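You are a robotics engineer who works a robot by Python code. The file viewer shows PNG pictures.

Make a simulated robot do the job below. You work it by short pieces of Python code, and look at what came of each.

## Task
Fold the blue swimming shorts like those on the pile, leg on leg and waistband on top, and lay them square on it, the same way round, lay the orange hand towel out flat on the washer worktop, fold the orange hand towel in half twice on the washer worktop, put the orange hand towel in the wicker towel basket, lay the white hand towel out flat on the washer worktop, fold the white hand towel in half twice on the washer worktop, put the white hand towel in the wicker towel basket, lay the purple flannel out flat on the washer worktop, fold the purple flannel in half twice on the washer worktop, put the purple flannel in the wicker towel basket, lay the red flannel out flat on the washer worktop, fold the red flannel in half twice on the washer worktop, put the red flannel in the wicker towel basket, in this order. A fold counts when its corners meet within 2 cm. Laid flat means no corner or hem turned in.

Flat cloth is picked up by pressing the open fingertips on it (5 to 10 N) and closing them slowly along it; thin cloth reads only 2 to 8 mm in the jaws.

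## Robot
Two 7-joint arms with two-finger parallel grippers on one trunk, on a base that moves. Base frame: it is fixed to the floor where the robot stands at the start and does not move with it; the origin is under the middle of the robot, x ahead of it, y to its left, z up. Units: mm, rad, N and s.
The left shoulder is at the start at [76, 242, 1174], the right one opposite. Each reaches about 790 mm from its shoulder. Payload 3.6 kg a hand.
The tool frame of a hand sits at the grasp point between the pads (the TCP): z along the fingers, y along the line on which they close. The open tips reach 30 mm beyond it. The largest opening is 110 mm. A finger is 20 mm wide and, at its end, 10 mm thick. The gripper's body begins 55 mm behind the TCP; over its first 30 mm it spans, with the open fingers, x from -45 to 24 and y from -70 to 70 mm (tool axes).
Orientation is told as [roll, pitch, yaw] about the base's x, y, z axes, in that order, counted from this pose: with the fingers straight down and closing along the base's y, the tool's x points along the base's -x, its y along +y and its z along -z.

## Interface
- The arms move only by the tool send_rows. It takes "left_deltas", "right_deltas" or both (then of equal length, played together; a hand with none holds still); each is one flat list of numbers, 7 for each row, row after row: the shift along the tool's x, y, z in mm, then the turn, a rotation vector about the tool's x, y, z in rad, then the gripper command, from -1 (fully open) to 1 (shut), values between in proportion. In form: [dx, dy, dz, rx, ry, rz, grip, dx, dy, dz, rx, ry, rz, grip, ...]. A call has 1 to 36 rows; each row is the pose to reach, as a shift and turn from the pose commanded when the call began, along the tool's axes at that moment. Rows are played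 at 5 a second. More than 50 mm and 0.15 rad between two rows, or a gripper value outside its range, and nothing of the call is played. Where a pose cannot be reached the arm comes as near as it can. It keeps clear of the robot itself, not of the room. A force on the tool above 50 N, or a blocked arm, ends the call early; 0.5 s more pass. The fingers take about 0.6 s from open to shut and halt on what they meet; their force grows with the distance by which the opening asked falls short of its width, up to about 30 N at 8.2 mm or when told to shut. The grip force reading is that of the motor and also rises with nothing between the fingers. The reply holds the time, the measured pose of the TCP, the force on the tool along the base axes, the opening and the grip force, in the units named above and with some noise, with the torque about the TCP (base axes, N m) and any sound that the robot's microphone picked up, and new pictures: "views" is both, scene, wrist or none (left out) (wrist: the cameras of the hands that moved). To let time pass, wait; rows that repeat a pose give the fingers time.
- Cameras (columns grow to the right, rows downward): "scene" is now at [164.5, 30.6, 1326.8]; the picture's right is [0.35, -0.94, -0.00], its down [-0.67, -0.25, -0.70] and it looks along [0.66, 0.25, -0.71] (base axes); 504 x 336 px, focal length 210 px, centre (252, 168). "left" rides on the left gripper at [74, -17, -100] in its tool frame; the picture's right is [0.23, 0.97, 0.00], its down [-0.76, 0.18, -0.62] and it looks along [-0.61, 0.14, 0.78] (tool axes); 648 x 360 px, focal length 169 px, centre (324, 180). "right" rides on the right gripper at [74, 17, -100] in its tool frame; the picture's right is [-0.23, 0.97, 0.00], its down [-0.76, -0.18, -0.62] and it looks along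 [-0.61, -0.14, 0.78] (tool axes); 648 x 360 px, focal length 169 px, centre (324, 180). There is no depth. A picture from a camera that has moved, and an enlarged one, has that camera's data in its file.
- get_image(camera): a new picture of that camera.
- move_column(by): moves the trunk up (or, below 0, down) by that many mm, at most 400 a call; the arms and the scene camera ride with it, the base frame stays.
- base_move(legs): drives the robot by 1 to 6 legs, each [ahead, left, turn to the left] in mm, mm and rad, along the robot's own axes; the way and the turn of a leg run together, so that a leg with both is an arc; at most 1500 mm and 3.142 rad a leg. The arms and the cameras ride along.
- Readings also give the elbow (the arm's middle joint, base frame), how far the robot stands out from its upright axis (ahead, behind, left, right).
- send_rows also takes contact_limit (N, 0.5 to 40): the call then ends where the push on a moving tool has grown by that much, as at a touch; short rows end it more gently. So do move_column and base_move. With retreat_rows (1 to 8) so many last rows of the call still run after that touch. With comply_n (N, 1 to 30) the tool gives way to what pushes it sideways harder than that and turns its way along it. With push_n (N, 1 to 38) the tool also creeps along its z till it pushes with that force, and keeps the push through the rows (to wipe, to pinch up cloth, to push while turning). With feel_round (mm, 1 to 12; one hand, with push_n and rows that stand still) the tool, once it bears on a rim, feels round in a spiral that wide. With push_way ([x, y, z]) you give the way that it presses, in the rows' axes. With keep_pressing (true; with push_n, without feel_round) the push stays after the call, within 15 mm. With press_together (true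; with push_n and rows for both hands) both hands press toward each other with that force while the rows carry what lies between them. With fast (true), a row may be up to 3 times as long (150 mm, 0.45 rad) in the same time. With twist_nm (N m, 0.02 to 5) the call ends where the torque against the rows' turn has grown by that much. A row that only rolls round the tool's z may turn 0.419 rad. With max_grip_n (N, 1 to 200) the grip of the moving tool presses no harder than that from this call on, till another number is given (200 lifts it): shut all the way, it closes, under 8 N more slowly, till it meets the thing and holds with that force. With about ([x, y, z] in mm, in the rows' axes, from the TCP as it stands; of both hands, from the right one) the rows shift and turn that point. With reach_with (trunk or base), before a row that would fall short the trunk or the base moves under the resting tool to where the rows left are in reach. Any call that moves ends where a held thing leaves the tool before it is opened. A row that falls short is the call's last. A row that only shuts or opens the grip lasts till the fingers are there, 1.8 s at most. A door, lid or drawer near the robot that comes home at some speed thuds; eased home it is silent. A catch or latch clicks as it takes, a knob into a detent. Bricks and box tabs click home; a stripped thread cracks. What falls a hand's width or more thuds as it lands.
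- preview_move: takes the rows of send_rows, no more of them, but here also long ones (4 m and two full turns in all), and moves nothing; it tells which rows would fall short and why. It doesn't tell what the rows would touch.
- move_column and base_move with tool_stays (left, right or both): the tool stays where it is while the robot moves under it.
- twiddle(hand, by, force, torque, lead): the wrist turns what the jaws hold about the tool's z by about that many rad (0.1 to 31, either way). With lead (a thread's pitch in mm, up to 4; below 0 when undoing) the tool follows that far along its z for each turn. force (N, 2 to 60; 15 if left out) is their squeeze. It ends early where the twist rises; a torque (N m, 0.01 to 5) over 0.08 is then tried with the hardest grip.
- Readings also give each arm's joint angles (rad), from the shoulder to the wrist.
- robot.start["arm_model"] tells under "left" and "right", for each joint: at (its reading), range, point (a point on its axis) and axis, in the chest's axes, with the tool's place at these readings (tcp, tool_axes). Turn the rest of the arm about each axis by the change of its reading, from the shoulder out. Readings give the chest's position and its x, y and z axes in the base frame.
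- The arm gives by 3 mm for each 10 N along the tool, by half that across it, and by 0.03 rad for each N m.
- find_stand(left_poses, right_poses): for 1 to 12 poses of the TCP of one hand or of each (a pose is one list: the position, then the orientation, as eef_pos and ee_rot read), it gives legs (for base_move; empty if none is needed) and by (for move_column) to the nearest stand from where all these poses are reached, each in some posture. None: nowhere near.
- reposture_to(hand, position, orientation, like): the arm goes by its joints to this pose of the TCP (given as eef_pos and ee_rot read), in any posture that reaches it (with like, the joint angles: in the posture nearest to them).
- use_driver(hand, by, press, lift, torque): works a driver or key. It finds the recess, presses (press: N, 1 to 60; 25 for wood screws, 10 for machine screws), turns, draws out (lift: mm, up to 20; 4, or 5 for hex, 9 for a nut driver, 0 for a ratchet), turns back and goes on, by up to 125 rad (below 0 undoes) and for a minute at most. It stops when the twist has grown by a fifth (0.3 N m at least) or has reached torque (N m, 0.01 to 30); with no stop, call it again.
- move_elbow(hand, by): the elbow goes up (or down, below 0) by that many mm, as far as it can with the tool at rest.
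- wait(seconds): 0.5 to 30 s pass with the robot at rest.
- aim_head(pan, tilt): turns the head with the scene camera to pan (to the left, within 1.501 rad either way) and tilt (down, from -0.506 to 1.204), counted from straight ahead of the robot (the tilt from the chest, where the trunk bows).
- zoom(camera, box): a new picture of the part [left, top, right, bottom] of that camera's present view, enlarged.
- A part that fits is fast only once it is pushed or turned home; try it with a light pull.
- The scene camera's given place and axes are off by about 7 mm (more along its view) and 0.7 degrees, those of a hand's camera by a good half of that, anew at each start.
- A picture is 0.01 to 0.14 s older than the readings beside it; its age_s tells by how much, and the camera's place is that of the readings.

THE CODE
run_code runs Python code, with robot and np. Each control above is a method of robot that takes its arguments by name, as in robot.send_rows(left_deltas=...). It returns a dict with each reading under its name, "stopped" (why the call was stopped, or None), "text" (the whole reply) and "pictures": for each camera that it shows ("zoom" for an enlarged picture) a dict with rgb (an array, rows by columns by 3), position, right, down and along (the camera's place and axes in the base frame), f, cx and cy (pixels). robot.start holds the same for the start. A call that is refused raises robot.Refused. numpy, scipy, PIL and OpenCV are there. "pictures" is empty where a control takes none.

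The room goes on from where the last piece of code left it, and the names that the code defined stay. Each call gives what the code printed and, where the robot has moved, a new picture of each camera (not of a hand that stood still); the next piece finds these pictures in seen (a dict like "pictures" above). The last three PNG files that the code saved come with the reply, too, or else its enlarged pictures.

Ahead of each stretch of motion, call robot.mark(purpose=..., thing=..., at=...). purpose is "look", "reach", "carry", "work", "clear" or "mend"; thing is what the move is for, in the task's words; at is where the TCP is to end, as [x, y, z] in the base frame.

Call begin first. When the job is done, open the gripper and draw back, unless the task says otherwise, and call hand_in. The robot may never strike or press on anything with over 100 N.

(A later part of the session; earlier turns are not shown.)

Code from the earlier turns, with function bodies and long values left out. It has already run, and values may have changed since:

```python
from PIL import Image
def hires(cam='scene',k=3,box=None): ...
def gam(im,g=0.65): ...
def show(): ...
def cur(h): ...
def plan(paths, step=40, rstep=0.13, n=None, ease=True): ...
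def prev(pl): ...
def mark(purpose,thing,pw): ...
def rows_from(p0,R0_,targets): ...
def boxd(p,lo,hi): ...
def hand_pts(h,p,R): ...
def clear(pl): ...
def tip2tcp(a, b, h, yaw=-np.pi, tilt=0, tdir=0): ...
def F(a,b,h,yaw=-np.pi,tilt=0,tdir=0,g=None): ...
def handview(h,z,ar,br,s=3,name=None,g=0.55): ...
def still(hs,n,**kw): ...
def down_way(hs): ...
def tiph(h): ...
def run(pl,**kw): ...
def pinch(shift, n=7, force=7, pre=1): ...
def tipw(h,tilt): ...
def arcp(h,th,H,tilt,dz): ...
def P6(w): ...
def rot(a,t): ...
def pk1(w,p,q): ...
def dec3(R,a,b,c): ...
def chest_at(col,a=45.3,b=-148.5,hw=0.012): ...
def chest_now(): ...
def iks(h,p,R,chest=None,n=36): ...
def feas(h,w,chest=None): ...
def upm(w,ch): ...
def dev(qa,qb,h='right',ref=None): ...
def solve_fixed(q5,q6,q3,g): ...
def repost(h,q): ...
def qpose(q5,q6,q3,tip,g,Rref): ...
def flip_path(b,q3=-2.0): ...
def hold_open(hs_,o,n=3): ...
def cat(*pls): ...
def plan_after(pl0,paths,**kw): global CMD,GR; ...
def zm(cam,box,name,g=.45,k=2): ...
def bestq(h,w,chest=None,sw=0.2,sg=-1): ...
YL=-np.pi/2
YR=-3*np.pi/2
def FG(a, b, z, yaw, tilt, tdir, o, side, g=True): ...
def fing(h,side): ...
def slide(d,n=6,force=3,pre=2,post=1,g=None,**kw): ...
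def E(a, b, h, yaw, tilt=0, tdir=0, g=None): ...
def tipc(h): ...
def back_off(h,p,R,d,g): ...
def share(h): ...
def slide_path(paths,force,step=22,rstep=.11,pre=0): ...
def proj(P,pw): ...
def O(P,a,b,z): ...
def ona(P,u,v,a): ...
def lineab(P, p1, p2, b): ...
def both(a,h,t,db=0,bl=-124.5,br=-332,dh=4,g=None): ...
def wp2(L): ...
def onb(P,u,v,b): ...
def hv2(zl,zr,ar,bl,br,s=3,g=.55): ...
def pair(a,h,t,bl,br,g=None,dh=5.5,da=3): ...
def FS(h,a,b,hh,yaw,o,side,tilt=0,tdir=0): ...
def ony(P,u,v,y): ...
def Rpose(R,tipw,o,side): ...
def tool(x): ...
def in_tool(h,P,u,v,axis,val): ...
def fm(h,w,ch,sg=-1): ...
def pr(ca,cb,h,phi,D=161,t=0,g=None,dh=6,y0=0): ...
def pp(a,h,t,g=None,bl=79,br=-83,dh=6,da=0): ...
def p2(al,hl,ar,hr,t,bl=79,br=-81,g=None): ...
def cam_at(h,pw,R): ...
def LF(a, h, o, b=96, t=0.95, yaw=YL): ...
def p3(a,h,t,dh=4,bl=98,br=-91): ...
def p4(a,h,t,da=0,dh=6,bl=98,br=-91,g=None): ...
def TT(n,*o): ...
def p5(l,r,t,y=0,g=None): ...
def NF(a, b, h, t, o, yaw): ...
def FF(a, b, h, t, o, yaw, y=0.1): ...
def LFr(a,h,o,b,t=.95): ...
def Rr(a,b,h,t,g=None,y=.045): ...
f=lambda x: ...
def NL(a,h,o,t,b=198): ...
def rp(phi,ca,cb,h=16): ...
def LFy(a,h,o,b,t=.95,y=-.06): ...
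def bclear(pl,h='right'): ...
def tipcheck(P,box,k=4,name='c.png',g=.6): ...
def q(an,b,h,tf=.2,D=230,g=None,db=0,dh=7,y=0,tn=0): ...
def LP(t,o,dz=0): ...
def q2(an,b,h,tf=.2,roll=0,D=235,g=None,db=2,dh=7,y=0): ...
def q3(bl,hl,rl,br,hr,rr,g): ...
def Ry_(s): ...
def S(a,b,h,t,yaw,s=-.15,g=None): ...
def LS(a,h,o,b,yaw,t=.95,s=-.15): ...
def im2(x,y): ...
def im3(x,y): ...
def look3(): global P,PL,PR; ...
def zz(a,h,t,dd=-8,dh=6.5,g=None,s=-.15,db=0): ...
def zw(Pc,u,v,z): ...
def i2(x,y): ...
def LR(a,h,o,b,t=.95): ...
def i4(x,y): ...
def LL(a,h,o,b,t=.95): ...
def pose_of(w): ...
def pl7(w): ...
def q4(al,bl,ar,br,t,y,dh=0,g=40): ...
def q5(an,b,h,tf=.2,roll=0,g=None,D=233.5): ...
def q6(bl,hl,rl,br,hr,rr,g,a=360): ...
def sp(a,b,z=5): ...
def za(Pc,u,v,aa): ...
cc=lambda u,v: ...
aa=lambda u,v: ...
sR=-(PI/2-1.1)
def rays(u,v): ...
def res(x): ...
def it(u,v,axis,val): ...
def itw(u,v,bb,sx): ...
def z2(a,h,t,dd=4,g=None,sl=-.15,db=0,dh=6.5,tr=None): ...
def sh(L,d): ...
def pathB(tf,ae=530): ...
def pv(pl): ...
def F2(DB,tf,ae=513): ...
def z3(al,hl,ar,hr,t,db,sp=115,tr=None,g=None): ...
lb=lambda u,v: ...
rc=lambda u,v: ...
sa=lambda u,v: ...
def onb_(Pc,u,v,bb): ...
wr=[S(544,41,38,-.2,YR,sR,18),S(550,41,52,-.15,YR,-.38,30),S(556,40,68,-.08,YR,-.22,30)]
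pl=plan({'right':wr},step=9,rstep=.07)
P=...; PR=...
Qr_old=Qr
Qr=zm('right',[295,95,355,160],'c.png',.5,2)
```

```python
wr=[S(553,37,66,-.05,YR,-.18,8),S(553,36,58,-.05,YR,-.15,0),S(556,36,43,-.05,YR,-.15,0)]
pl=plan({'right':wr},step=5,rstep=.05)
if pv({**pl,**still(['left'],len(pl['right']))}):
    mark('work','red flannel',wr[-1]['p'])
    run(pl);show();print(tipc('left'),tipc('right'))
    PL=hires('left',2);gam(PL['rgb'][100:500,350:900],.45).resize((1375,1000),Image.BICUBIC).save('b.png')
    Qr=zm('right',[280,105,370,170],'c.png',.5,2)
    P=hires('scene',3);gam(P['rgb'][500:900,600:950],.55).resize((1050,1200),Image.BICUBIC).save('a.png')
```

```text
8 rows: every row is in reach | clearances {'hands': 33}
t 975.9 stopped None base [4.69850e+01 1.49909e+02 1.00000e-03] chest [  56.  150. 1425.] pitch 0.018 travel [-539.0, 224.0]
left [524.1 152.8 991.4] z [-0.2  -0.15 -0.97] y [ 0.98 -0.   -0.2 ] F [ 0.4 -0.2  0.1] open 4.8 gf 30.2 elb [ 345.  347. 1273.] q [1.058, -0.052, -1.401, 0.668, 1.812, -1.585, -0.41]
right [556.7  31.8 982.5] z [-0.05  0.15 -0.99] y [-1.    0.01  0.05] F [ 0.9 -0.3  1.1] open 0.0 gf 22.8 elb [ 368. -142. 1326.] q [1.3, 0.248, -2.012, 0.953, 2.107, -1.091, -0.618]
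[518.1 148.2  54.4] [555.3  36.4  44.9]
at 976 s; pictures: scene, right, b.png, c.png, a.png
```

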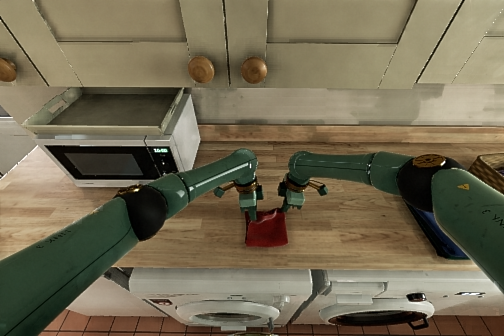

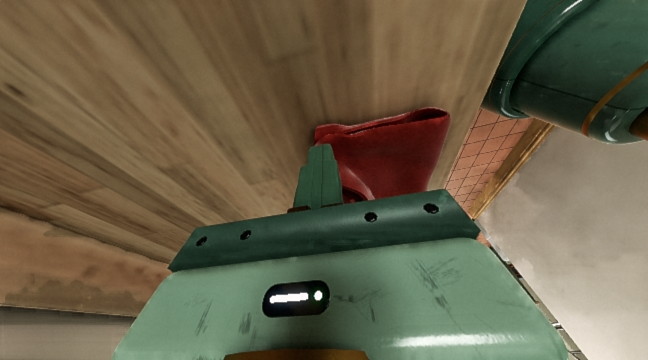

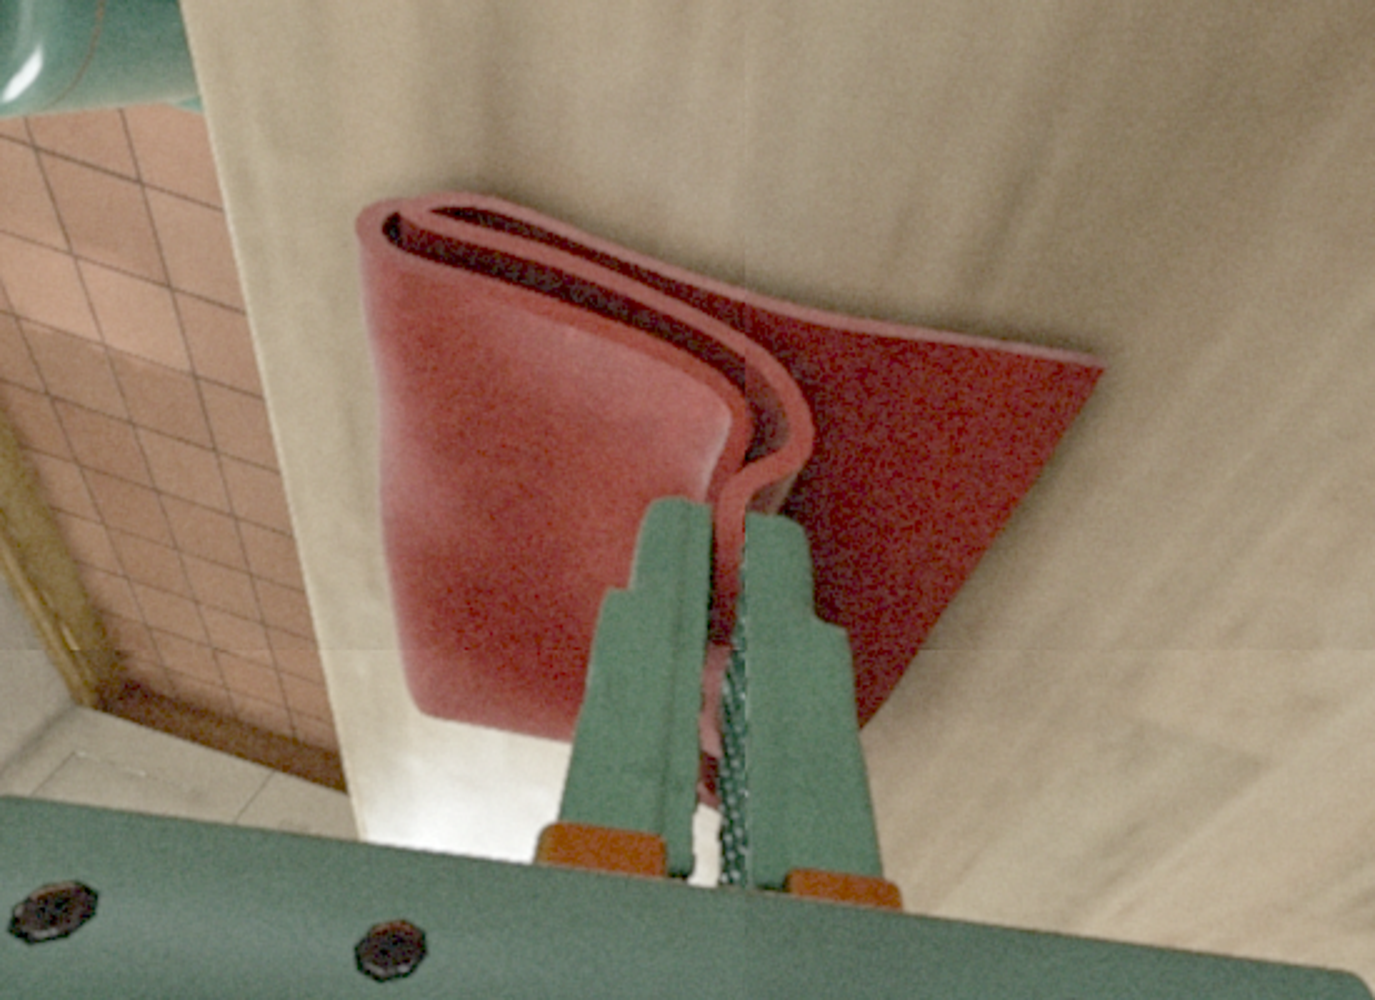

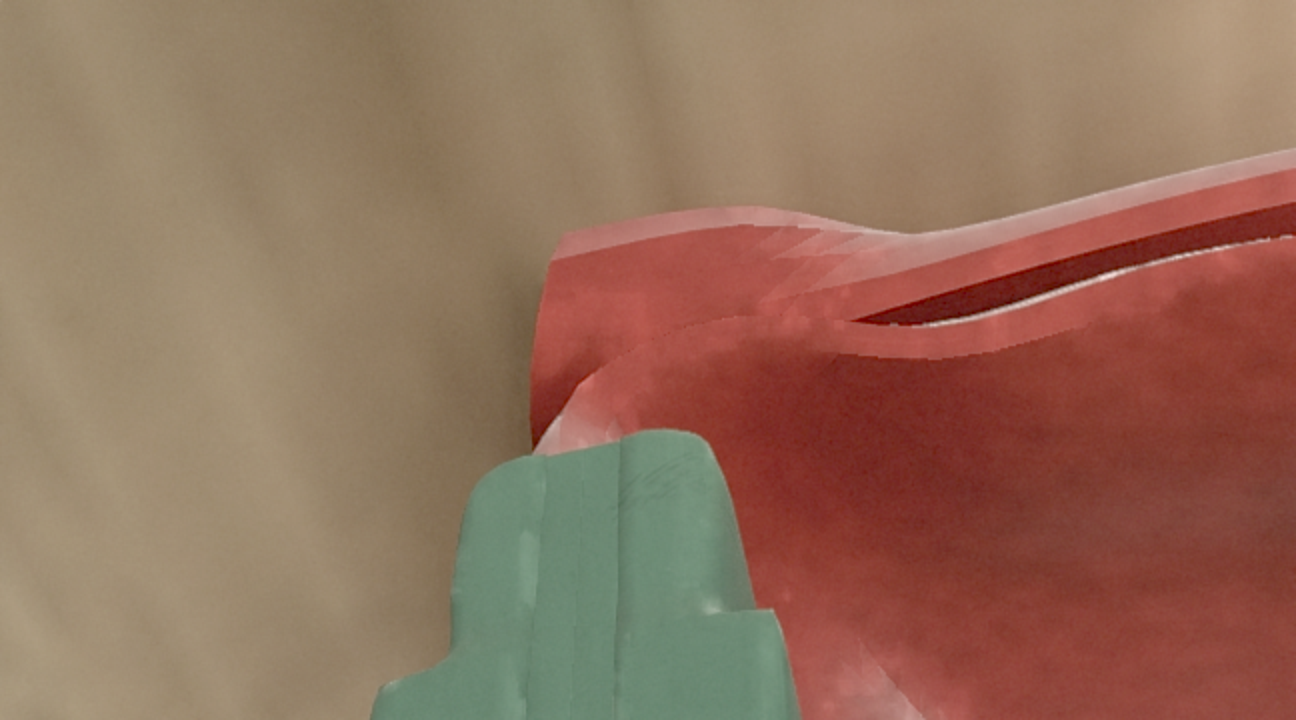

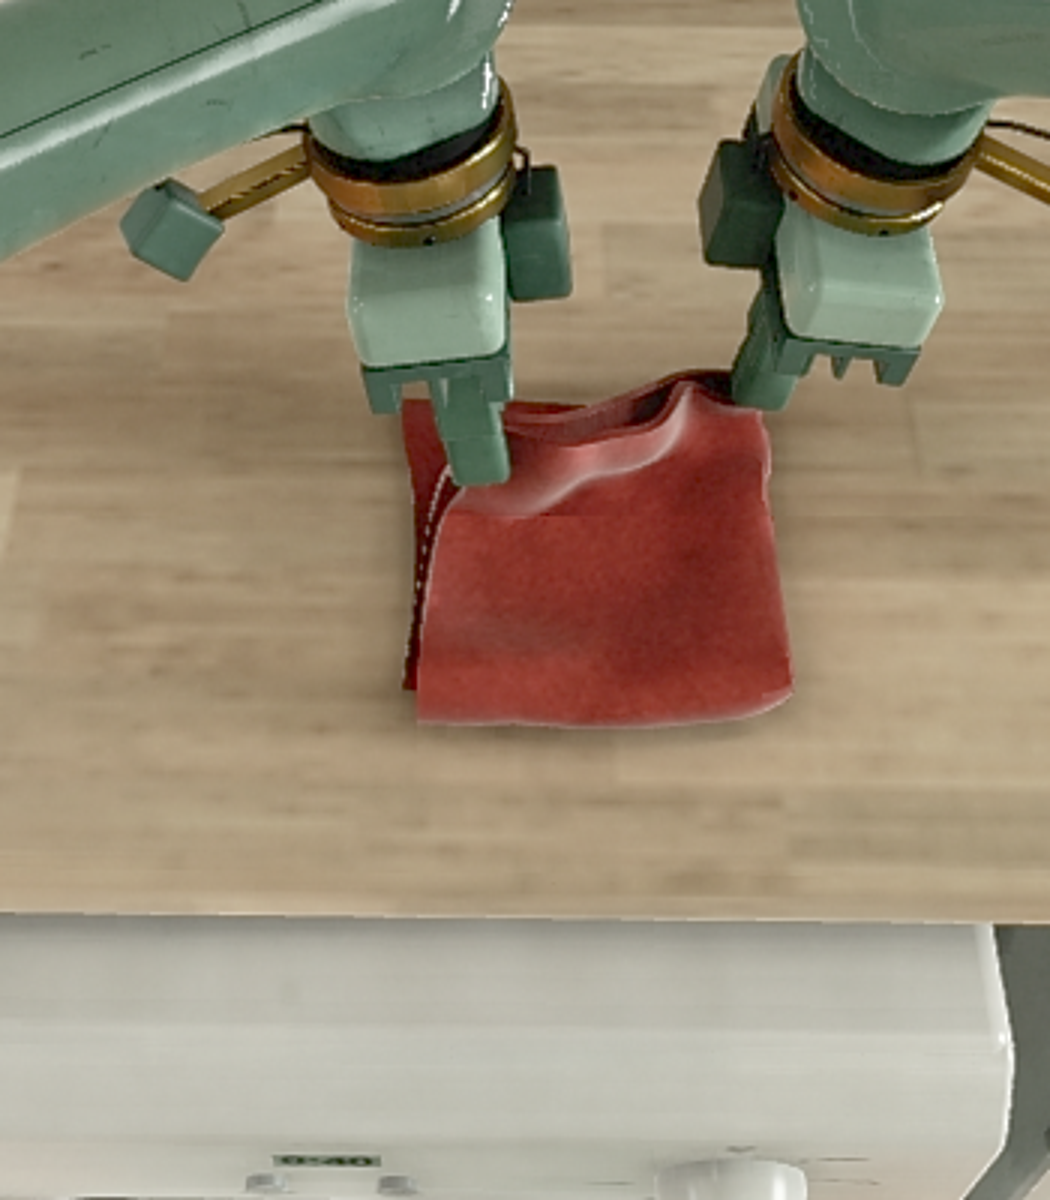

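```python
wr=[S(556,33,39,-.05,YR,-.15,0),S(556,26,35,-.05,YR,-.15,0),S(555,19,30,-.05,YR,-.15,0),S(555,17,26,-.05,YR,-.15,0)]
pl=plan({'right':wr},step=4,rstep=.05)
if pv({**pl,**still(['left'],len(pl['right']))}):
    mark('work','red flannel',wr[-1]['p'])
    run(pl);show();print(tipc('left'),tipc('right'))
    PL=hires('left',2);gam(PL['rgb'][100:500,350:900],.45).resize((1375,1000),Image.BICUBIC).save('b.png')
    Qr=zm('right',[280,105,370,170],'c.png',.5,2)
    P=hires('scene',3);gam(P['rgb'][500:900,600:950],.55).resize((1050,1200),Image.BICUBIC).save('a.png')
```

```text
9 rows: every row is in reach | clearances {'hands': 36}
t 977.8 stopped None base [4.69850e+01 1.49909e+02 1.00000e-03] chest [  56.  150. 1425.] pitch 0.018 travel [-539.0, 224.0]
left [524.1 152.8 991.4] z [-0.2  -0.15 -0.97] y [ 0.98 -0.   -0.2 ] F [ 0.4 -0.3  0.2] open 4.8 gf 29.7 elb [ 345.  347. 1273.] q [1.058, -0.052, -1.401, 0.668, 1.812, -1.585, -0.41]
right [555.6  12.6 965.7] z [-0.05  0.15 -0.99] y [-1.    0.01  0.05] F [ 0.7 -0.2  1. ] open 0.0 gf 22.6 elb [ 363. -149. 1314.] q [1.258, 0.271, -1.995, 0.916, 2.094, -1.075, -0.679]
[518.1 148.2  54.4] [554.2  17.3  28.1]
at 978 s; pictures: scene, right, b.png, c.png, a.png
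```

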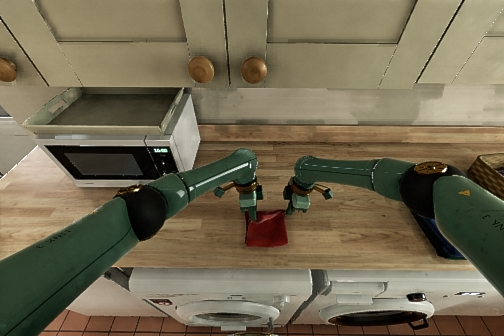

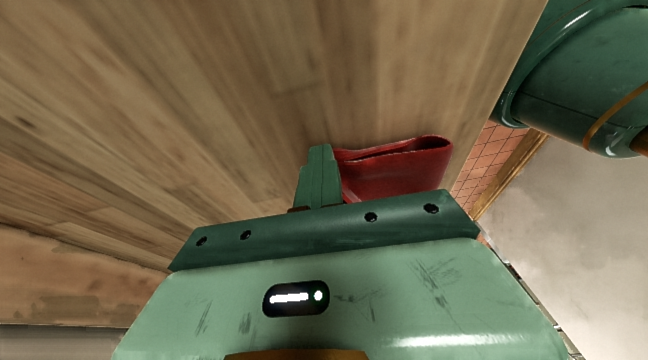

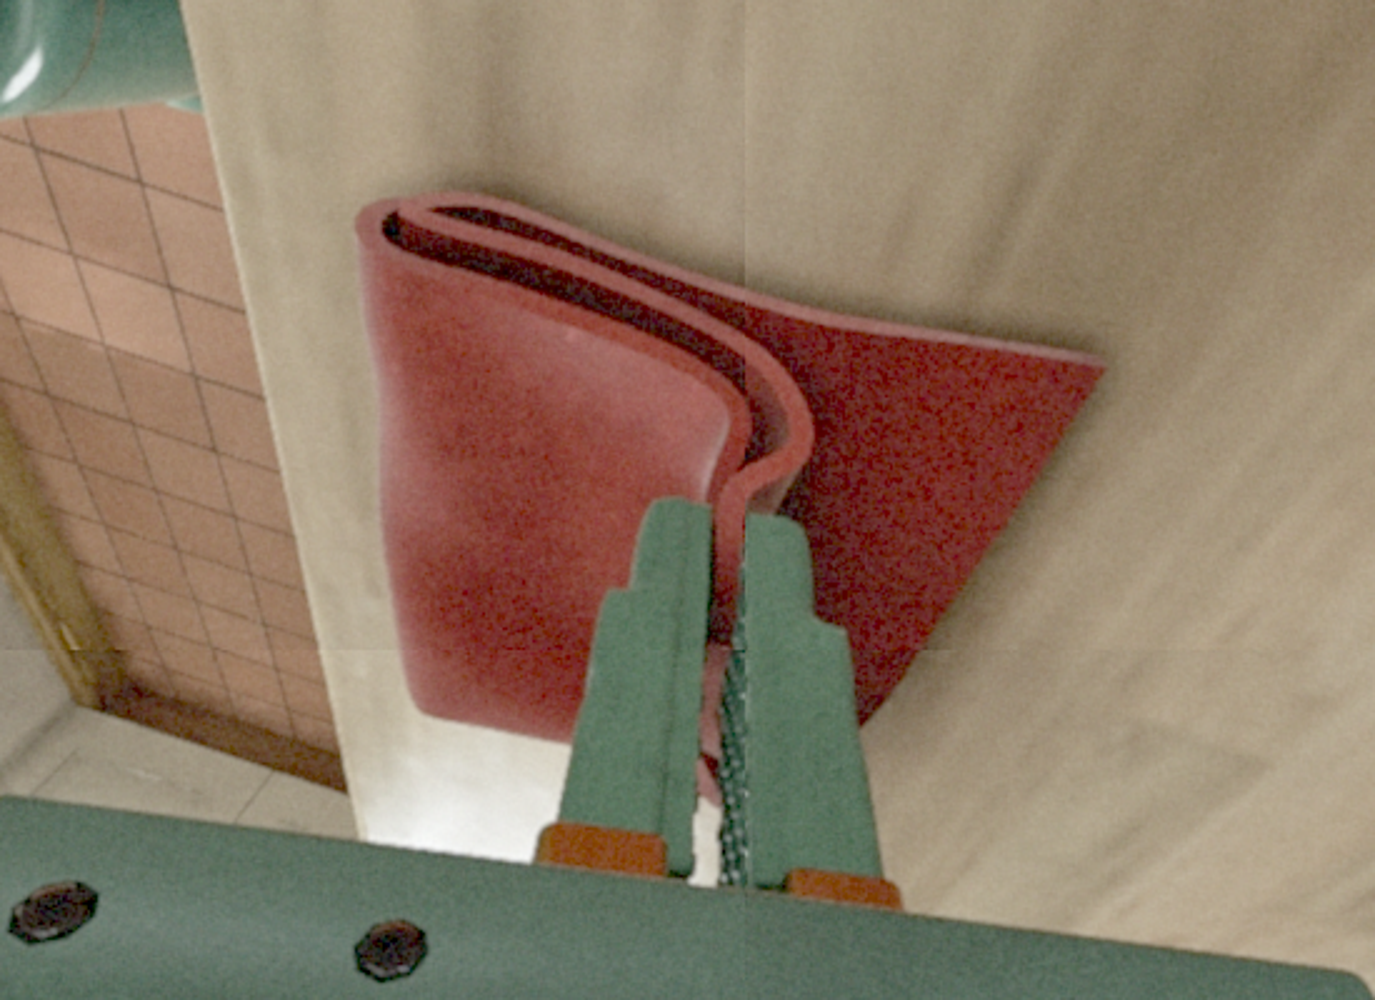

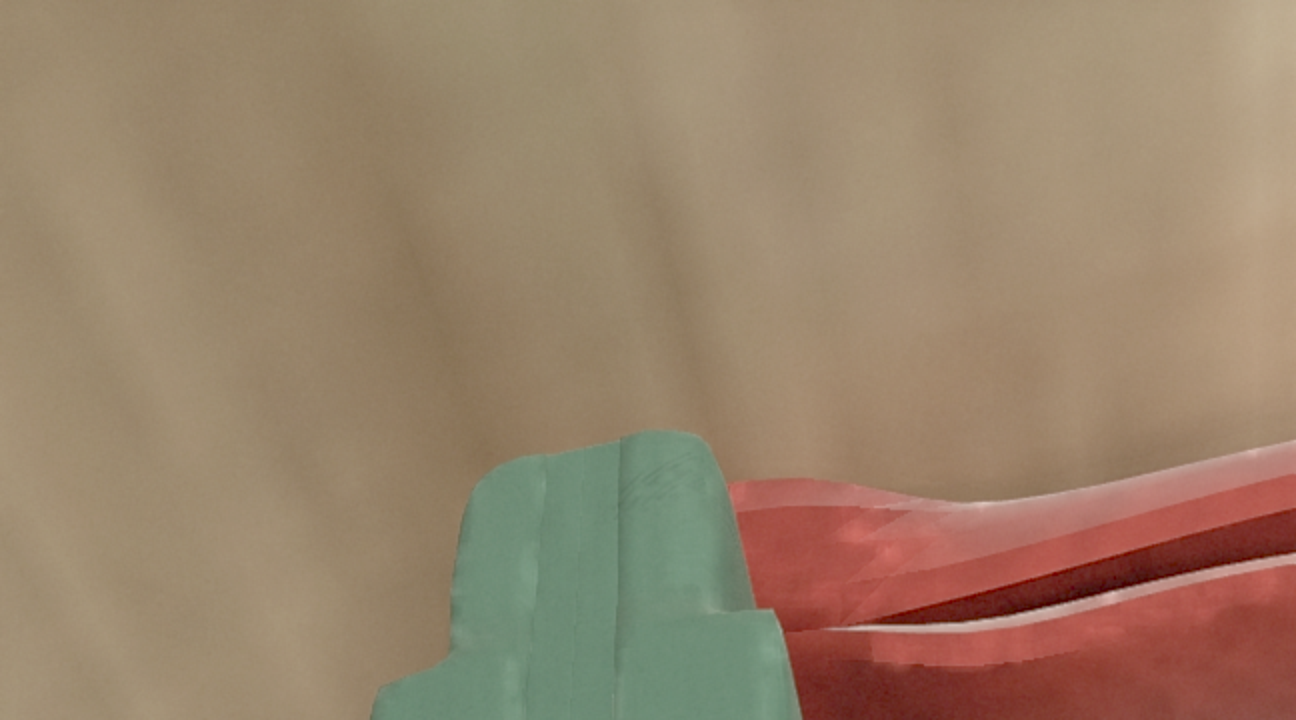

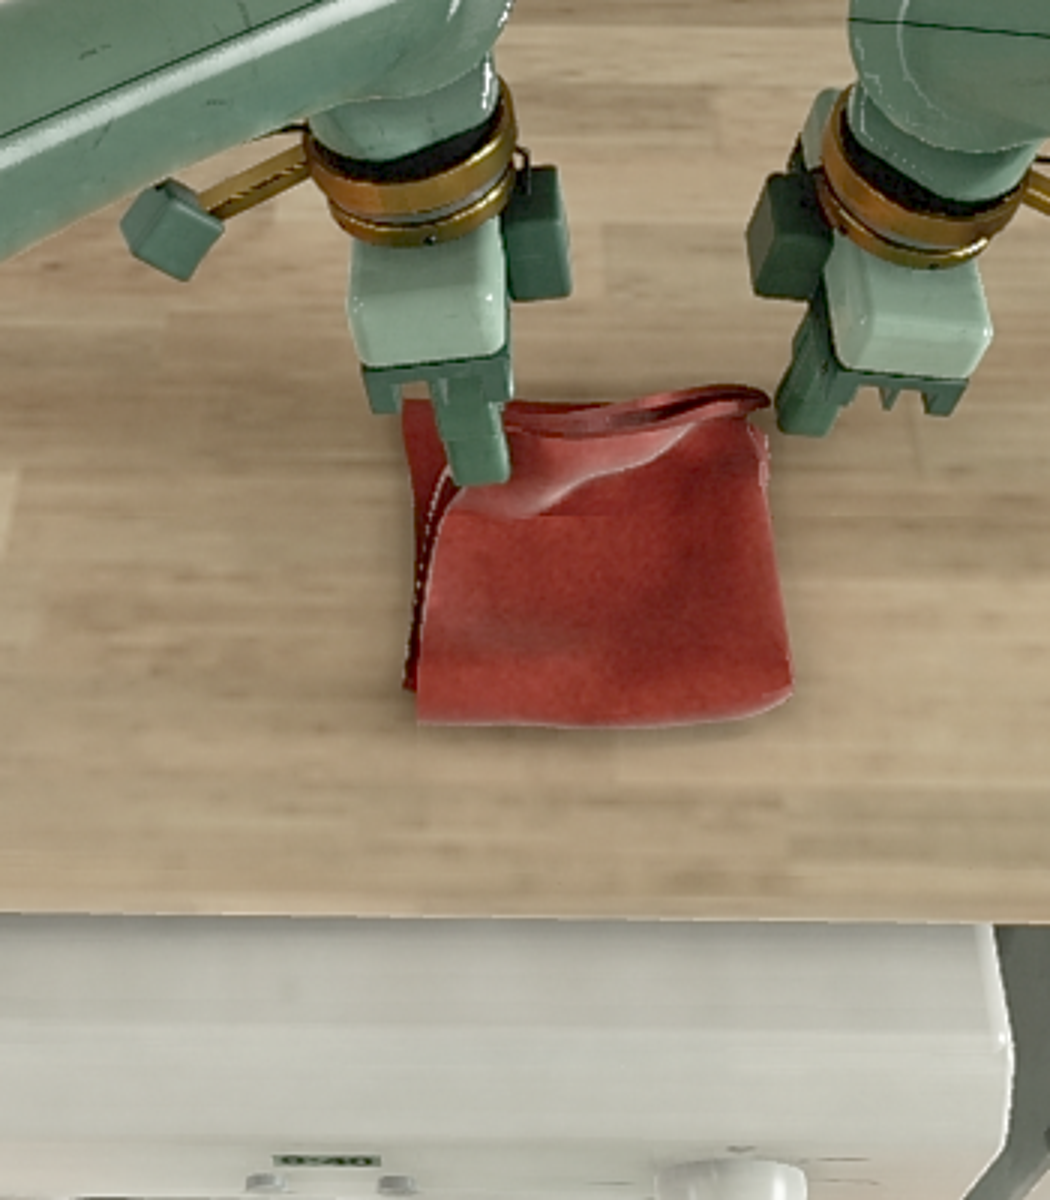

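```python
Qs=zm('scene',[268,204,298,224],'a.png',.45,2)
Qr=zm('right',[290,115,470,215],'c.png',.5,2)
print(za(P,*sa(805,436),545),za(P,*sa(480,485),507))
print('table edge from right cam at h=0/8/16:',[zw(PR,*rc(1325,100),h) for h in(0,8,16)])
```

```text
[545.   21.3  32.2] [507.  147.1  60.3]
table edge from right cam at h=0/8/16: [array([393.6,  38.2,   0. ]), array([400.4,  33.8,   8. ]), array([407.2,  29.5,  16. ])]
at 978 s; pictures: a.png, c.png
```

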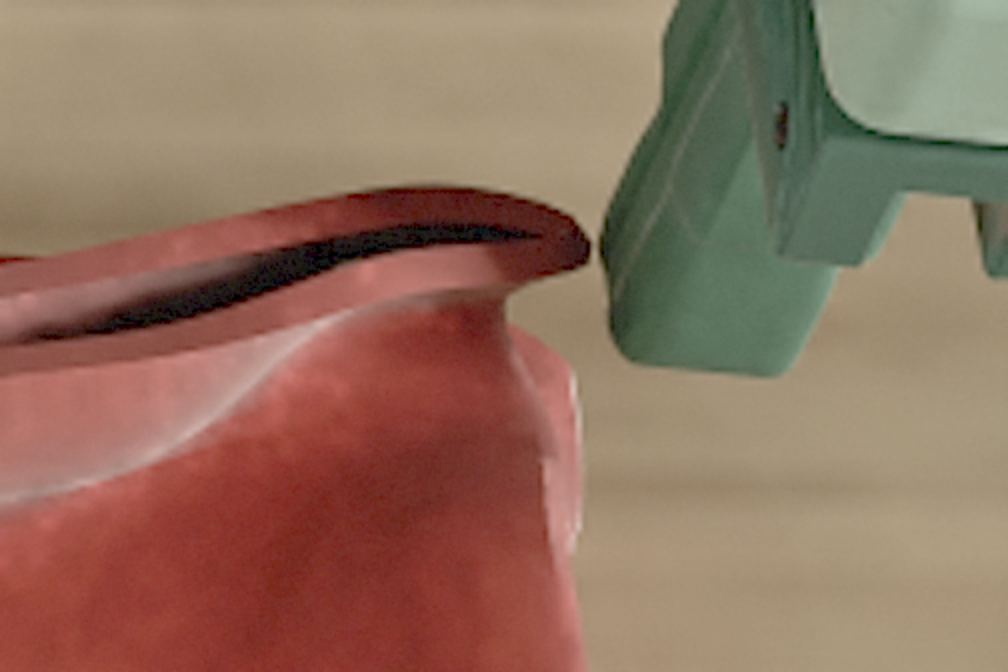

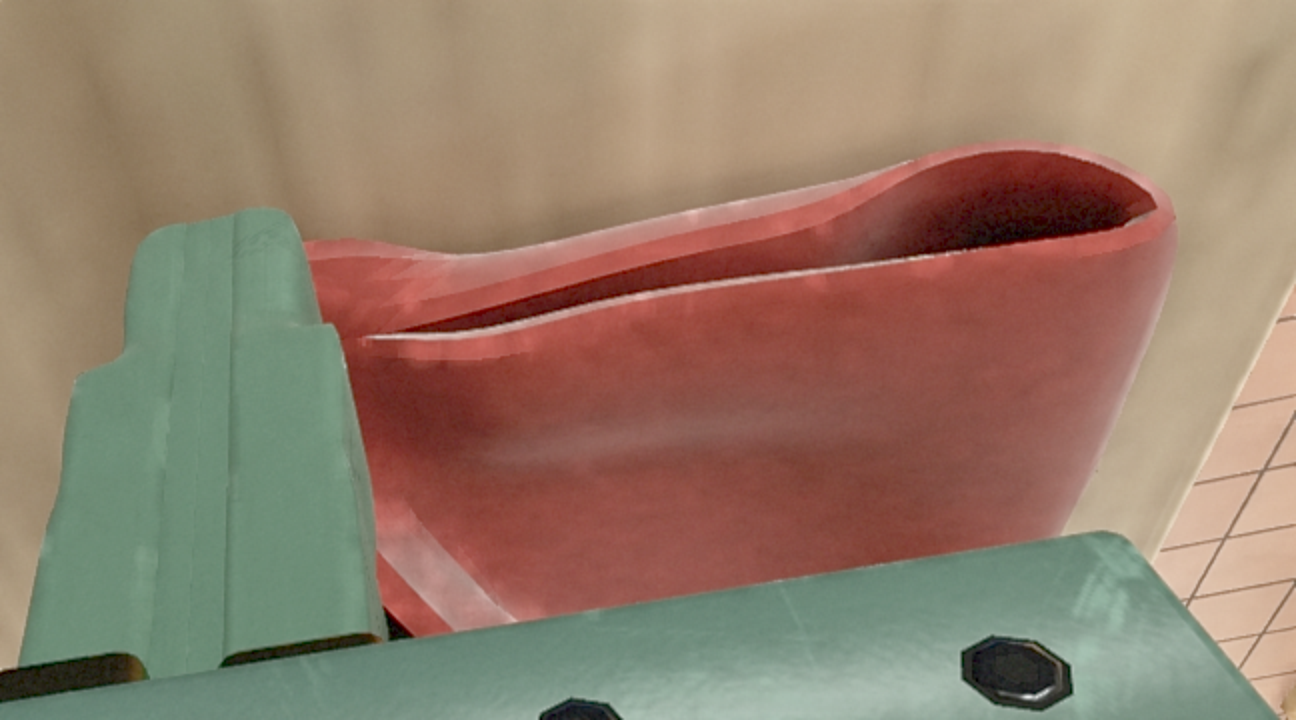

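```python
wl=[S(526,158,51,-.2,YL,-.12),S(537,165,41,-.22,YL,-.1)]
pl=plan({'left':wl},step=8,rstep=.05)
if pv({**pl,**still(['right'],len(pl['left']))}):
    mark('work','red flannel',wl[-1]['p'])
    run(pl);show();print(tipc('left'),tipc('right'))
    PL=hires('left',2);gam(PL['rgb'][100:500,350:900],.45).resize((1375,1000),Image.BICUBIC).save('b.png')
    Qr=zm('right',[290,115,470,215],'c.png',.5,2)
    P=hires('scene',3);gam(P['rgb'][500:900,600:950],.55).resize((1050,1200),Image.BICUBIC).save('a.png')
```

```text
5 rows: left hand would fall short: row 5 (row 5: the arm is stretched; short by 5.0 mm and 0.0 rad | clearances {'hands': 58}
at 978 s; pictures: scene
```

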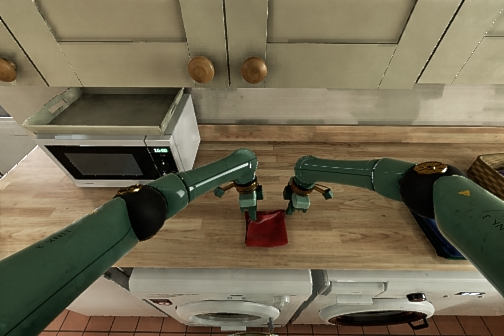

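```python
wl=[S(526,158,51,-.18,YL,-.16),S(537,165,41,-.14,YL,-.17)]
pl=plan({'left':wl},step=8,rstep=.05)
if pv({**pl,**still(['right'],len(pl['left']))}):
    mark('work','red flannel',wl[-1]['p'])
    run(pl);show();print(tipc('left'),tipc('right'))
    PL=hires('left',2);gam(PL['rgb'][100:500,350:900],.45).resize((1375,1000),Image.BICUBIC).save('b.png')
    Qr=zm('right',[290,115,470,215],'c.png',.5,2)
    P=hires('scene',3);gam(P['rgb'][500:900,600:950],.55).resize((1050,1200),Image.BICUBIC).save('a.png')
```

```text
5 rows: every row is in reach | clearances {'hands': 59}
t 979.3 stopped None base [4.69850e+01 1.49909e+02 1.00000e-03] chest [  56.  150. 1425.] pitch 0.018 travel [-539.0, 224.0]
left [540.7 169.6 979.2] z [-0.14 -0.17 -0.98] y [ 0.99  0.   -0.14] F [ 0.3 -0.3  0.3] open 4.8 gf 30.3 elb [ 344.  353. 1269.] q [1.045, -0.033, -1.391, 0.632, 1.754, -1.494, -0.503]
right [555.9  12.5 965.8] z [-0.05  0.15 -0.99] y [-1.    0.01  0.05] F [ 0.8 -0.4  1.1] open 0.0 gf 22.5 elb [ 363. -149. 1314.] q [1.258, 0.271, -1.997, 0.918, 2.094, -1.075, -0.677]
[536.4 164.5  41.9] [554.5  17.1  28.2]
at 979 s; pictures: scene, left, b.png, c.png, a.png
```

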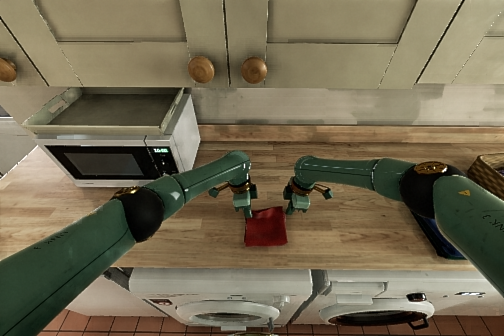

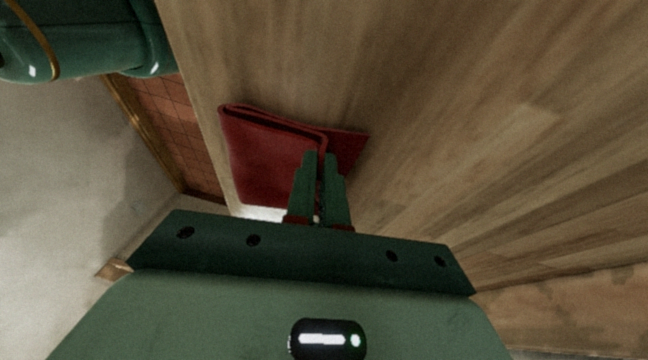

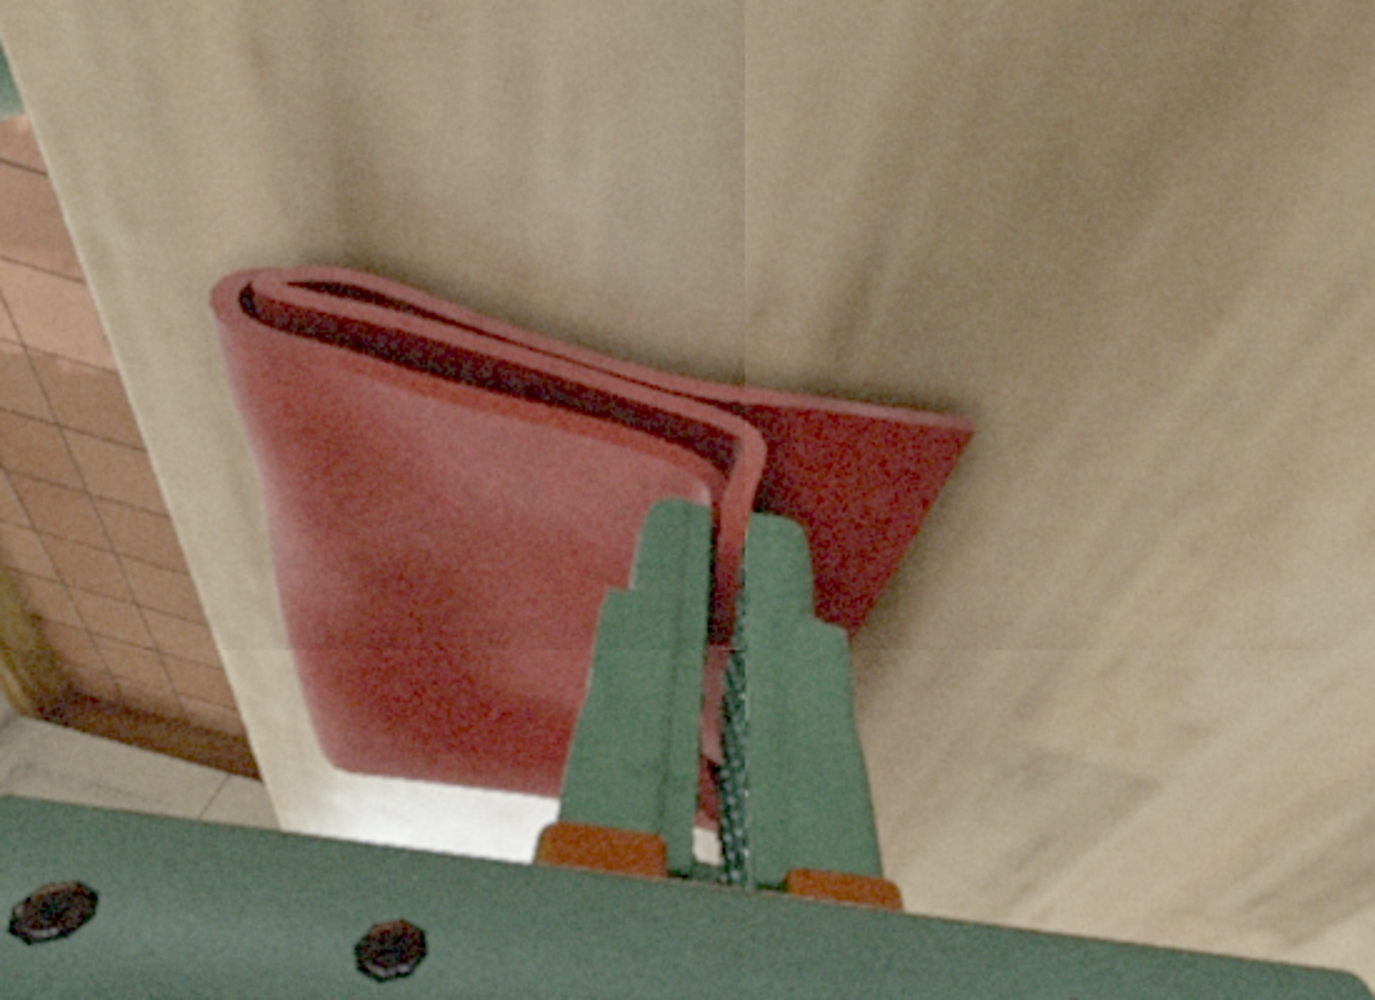

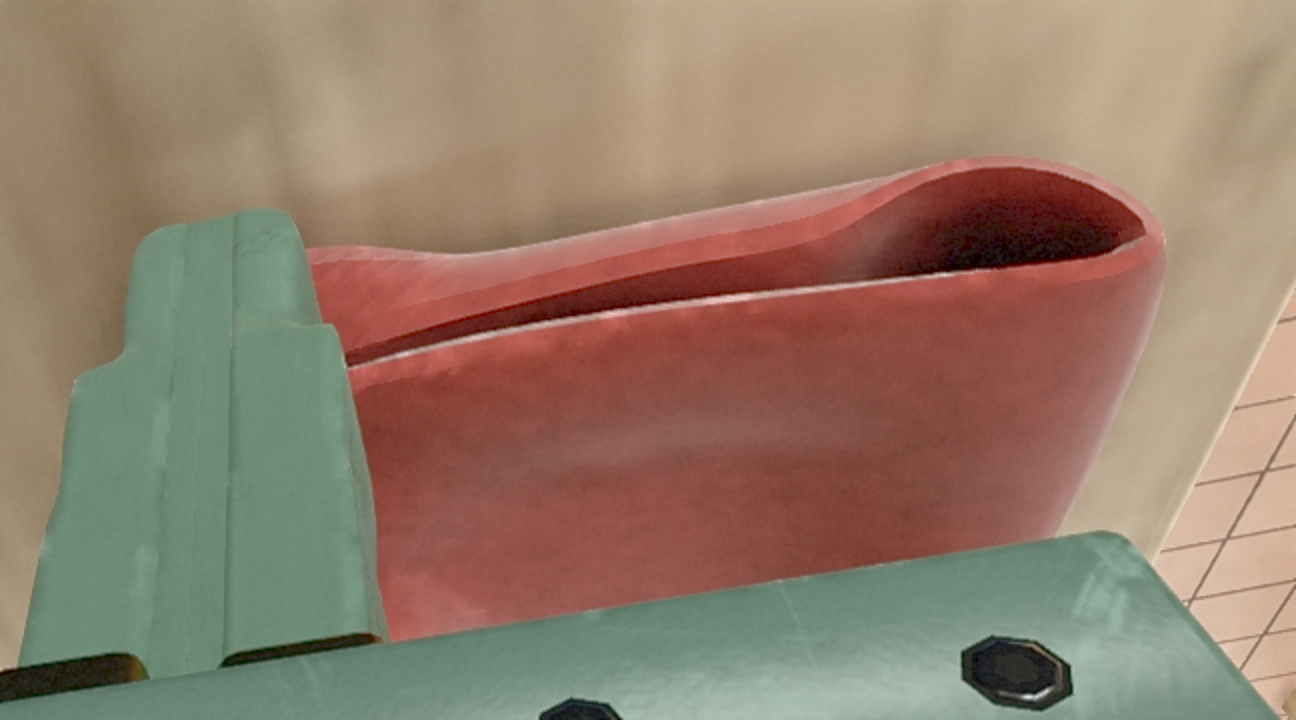

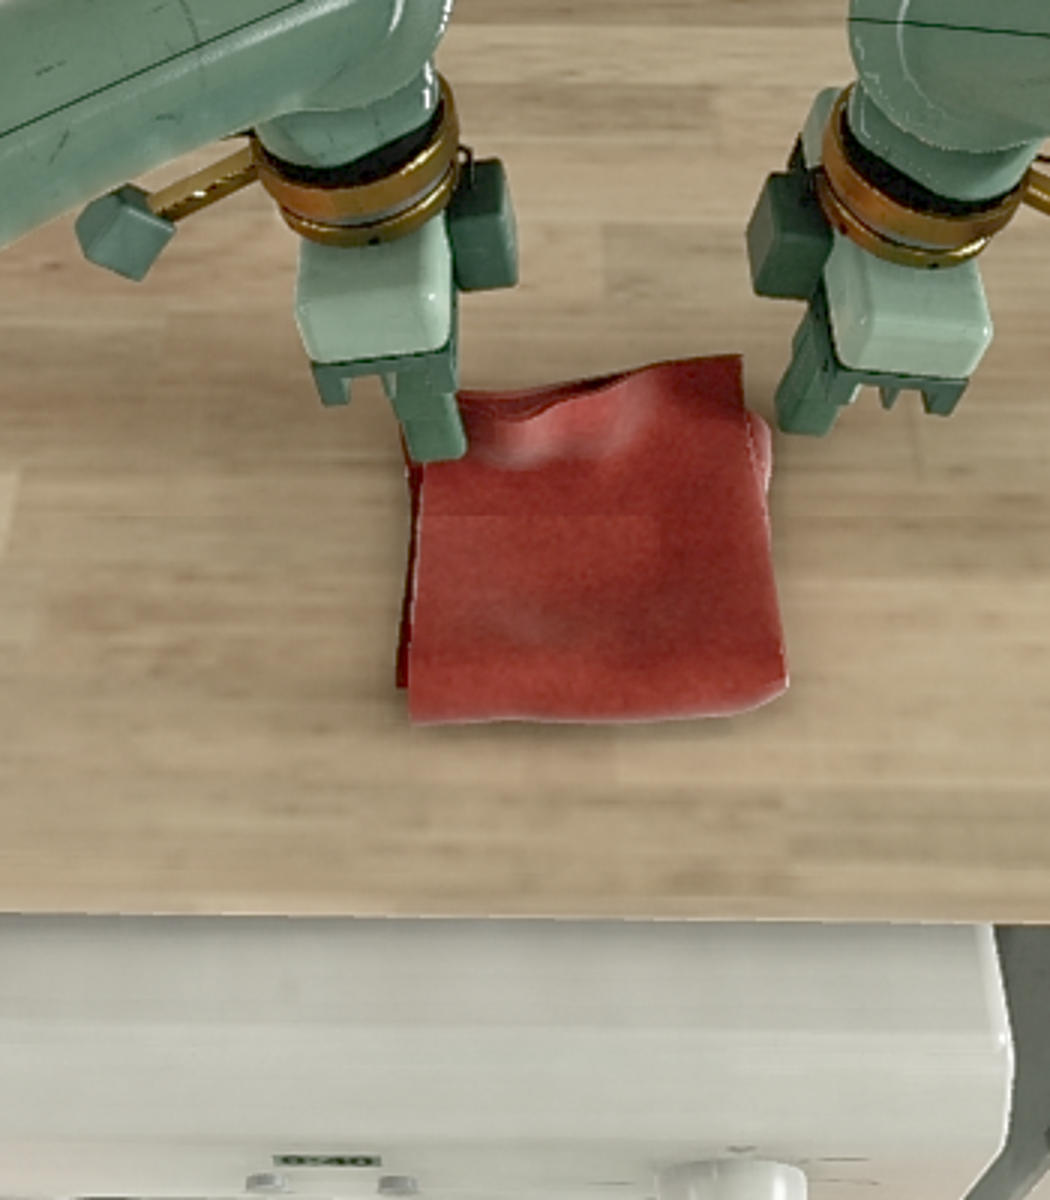

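```python
p,R=cur('left')
print('T',zw(PL,*lb(972,428),5),'tip',zw(PL,*lb(710,506),43.5),zw(PL,*lb(750,516),43))
for bb in(170,174): print(bb,'inner',[onb_(PL,*lb(*uv),bb) for uv in[(735,520),(755,450),(720,412),(500,340),(250,292)]],'outer',[onb_(PL,*lb(*uv),bb-3) for uv in[(715,480),(660,445),(400,375),(222,300)]])
print('corner in jaws',in_tool('left',PL,*lb(720,645),0,2))
print('upper right end',zw(P,*sa(742,354),30),'lower',zw(P,*sa(770,430),14),'loop',zw(P,*sa(410,722),22),zw(P,*sa(788,685),22))
```

```text
T [574.2 174.4   5. ] tip [529.9 167.3  43.5] [536.9 167.3  43. ]
170 inner [array([534.7, 170. ,  48.6]), array([534.4, 170. ,  27.7]), array([526. , 170. ,  19.2]), array([483. , 170. ,  17.9]), array([440.8, 170. ,  27. ])] outer [array([529.2, 167. ,  35.7]), array([517.7, 167. ,  30.6]), array([470.8, 167. ,  33.3]), array([435.4, 167. ,  27.5])]
174 inner [array([534.8, 174. ,  53.5]), array([534.5, 174. ,  33.6]), array([526.5, 174. ,  25.5]), array([485.4, 174. ,  24.3]), array([445.2, 174. ,  32.9])] outer [array([529.5, 171. ,  41.1]), array([518.5, 171. ,  36.2]), array([473.7, 171. ,  38.8]), array([439.8, 171. ,  33.2])]
corner in jaws (array([ 2. , -3.9, -7.9]), array([537.9, 172.9,  79.1]))
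upper right end [584.1  41.7  30. ] lower [559.   31.3  14. ] loop [436.1 171.5  22. ] [450.2  37.6  22. ]
at 979 s; pictures: none, as the robot has not moved
```

```python
wl=[S(531,166,40,-.14,YL,-.17),S(538,166,44,-.1,YL,-.17,20),S(552,166,58,.02,YL,-.15,42),S(564,172,72,.15,YL,-.1,42),S(570,205,62,.28,YL,-.03,20)]
pl=plan({'left':wl},step=9,rstep=.06)
if pv({**pl,**still(['right'],len(pl['left']))}):
    mark('clear','red flannel',wl[-1]['p'])
    run(pl);show();print(tipc('left'),tipc('right'))
    Ql=zm('left',[230,110,400,220],'b.png',.4,2)
    Qr=zm('right',[290,115,470,215],'c.png',.5,2)
    P=hires('scene',3);gam(P['rgb'][500:900,600:950],.55).resize((1050,1200),Image.BICUBIC).save('a.png')
```

```text
11 rows: every row is in reach | clearances {'hands': 71}
t 982.1 stopped None base [4.69850e+01 1.49909e+02 1.00000e-03] chest [  56.  150. 1426.] pitch 0.018 travel [-539.0, 224.0]
left [561.5 205.5 999. ] z [ 0.28 -0.03 -0.96] y [0.96 0.   0.28] F [ 0.3 -0.3  0.2] open 19.1 gf 0.0 elb [ 347.  433. 1277.] q [1.091, 0.223, -1.595, 1.196, 1.278, -1.318, -0.073]
right [555.9  12.5 965.8] z [-0.05  0.15 -0.99] y [-1.    0.01  0.05] F [ 0.9 -0.3  0.9] open 0.0 gf 22.5 elb [ 363. -149. 1314.] q [1.258, 0.271, -1.995, 0.916, 2.094, -1.075, -0.677]
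[569.8 204.5  62.2] [554.5  17.1  28.2]
at 982 s; pictures: scene, left, b.png, c.png, a.png
```

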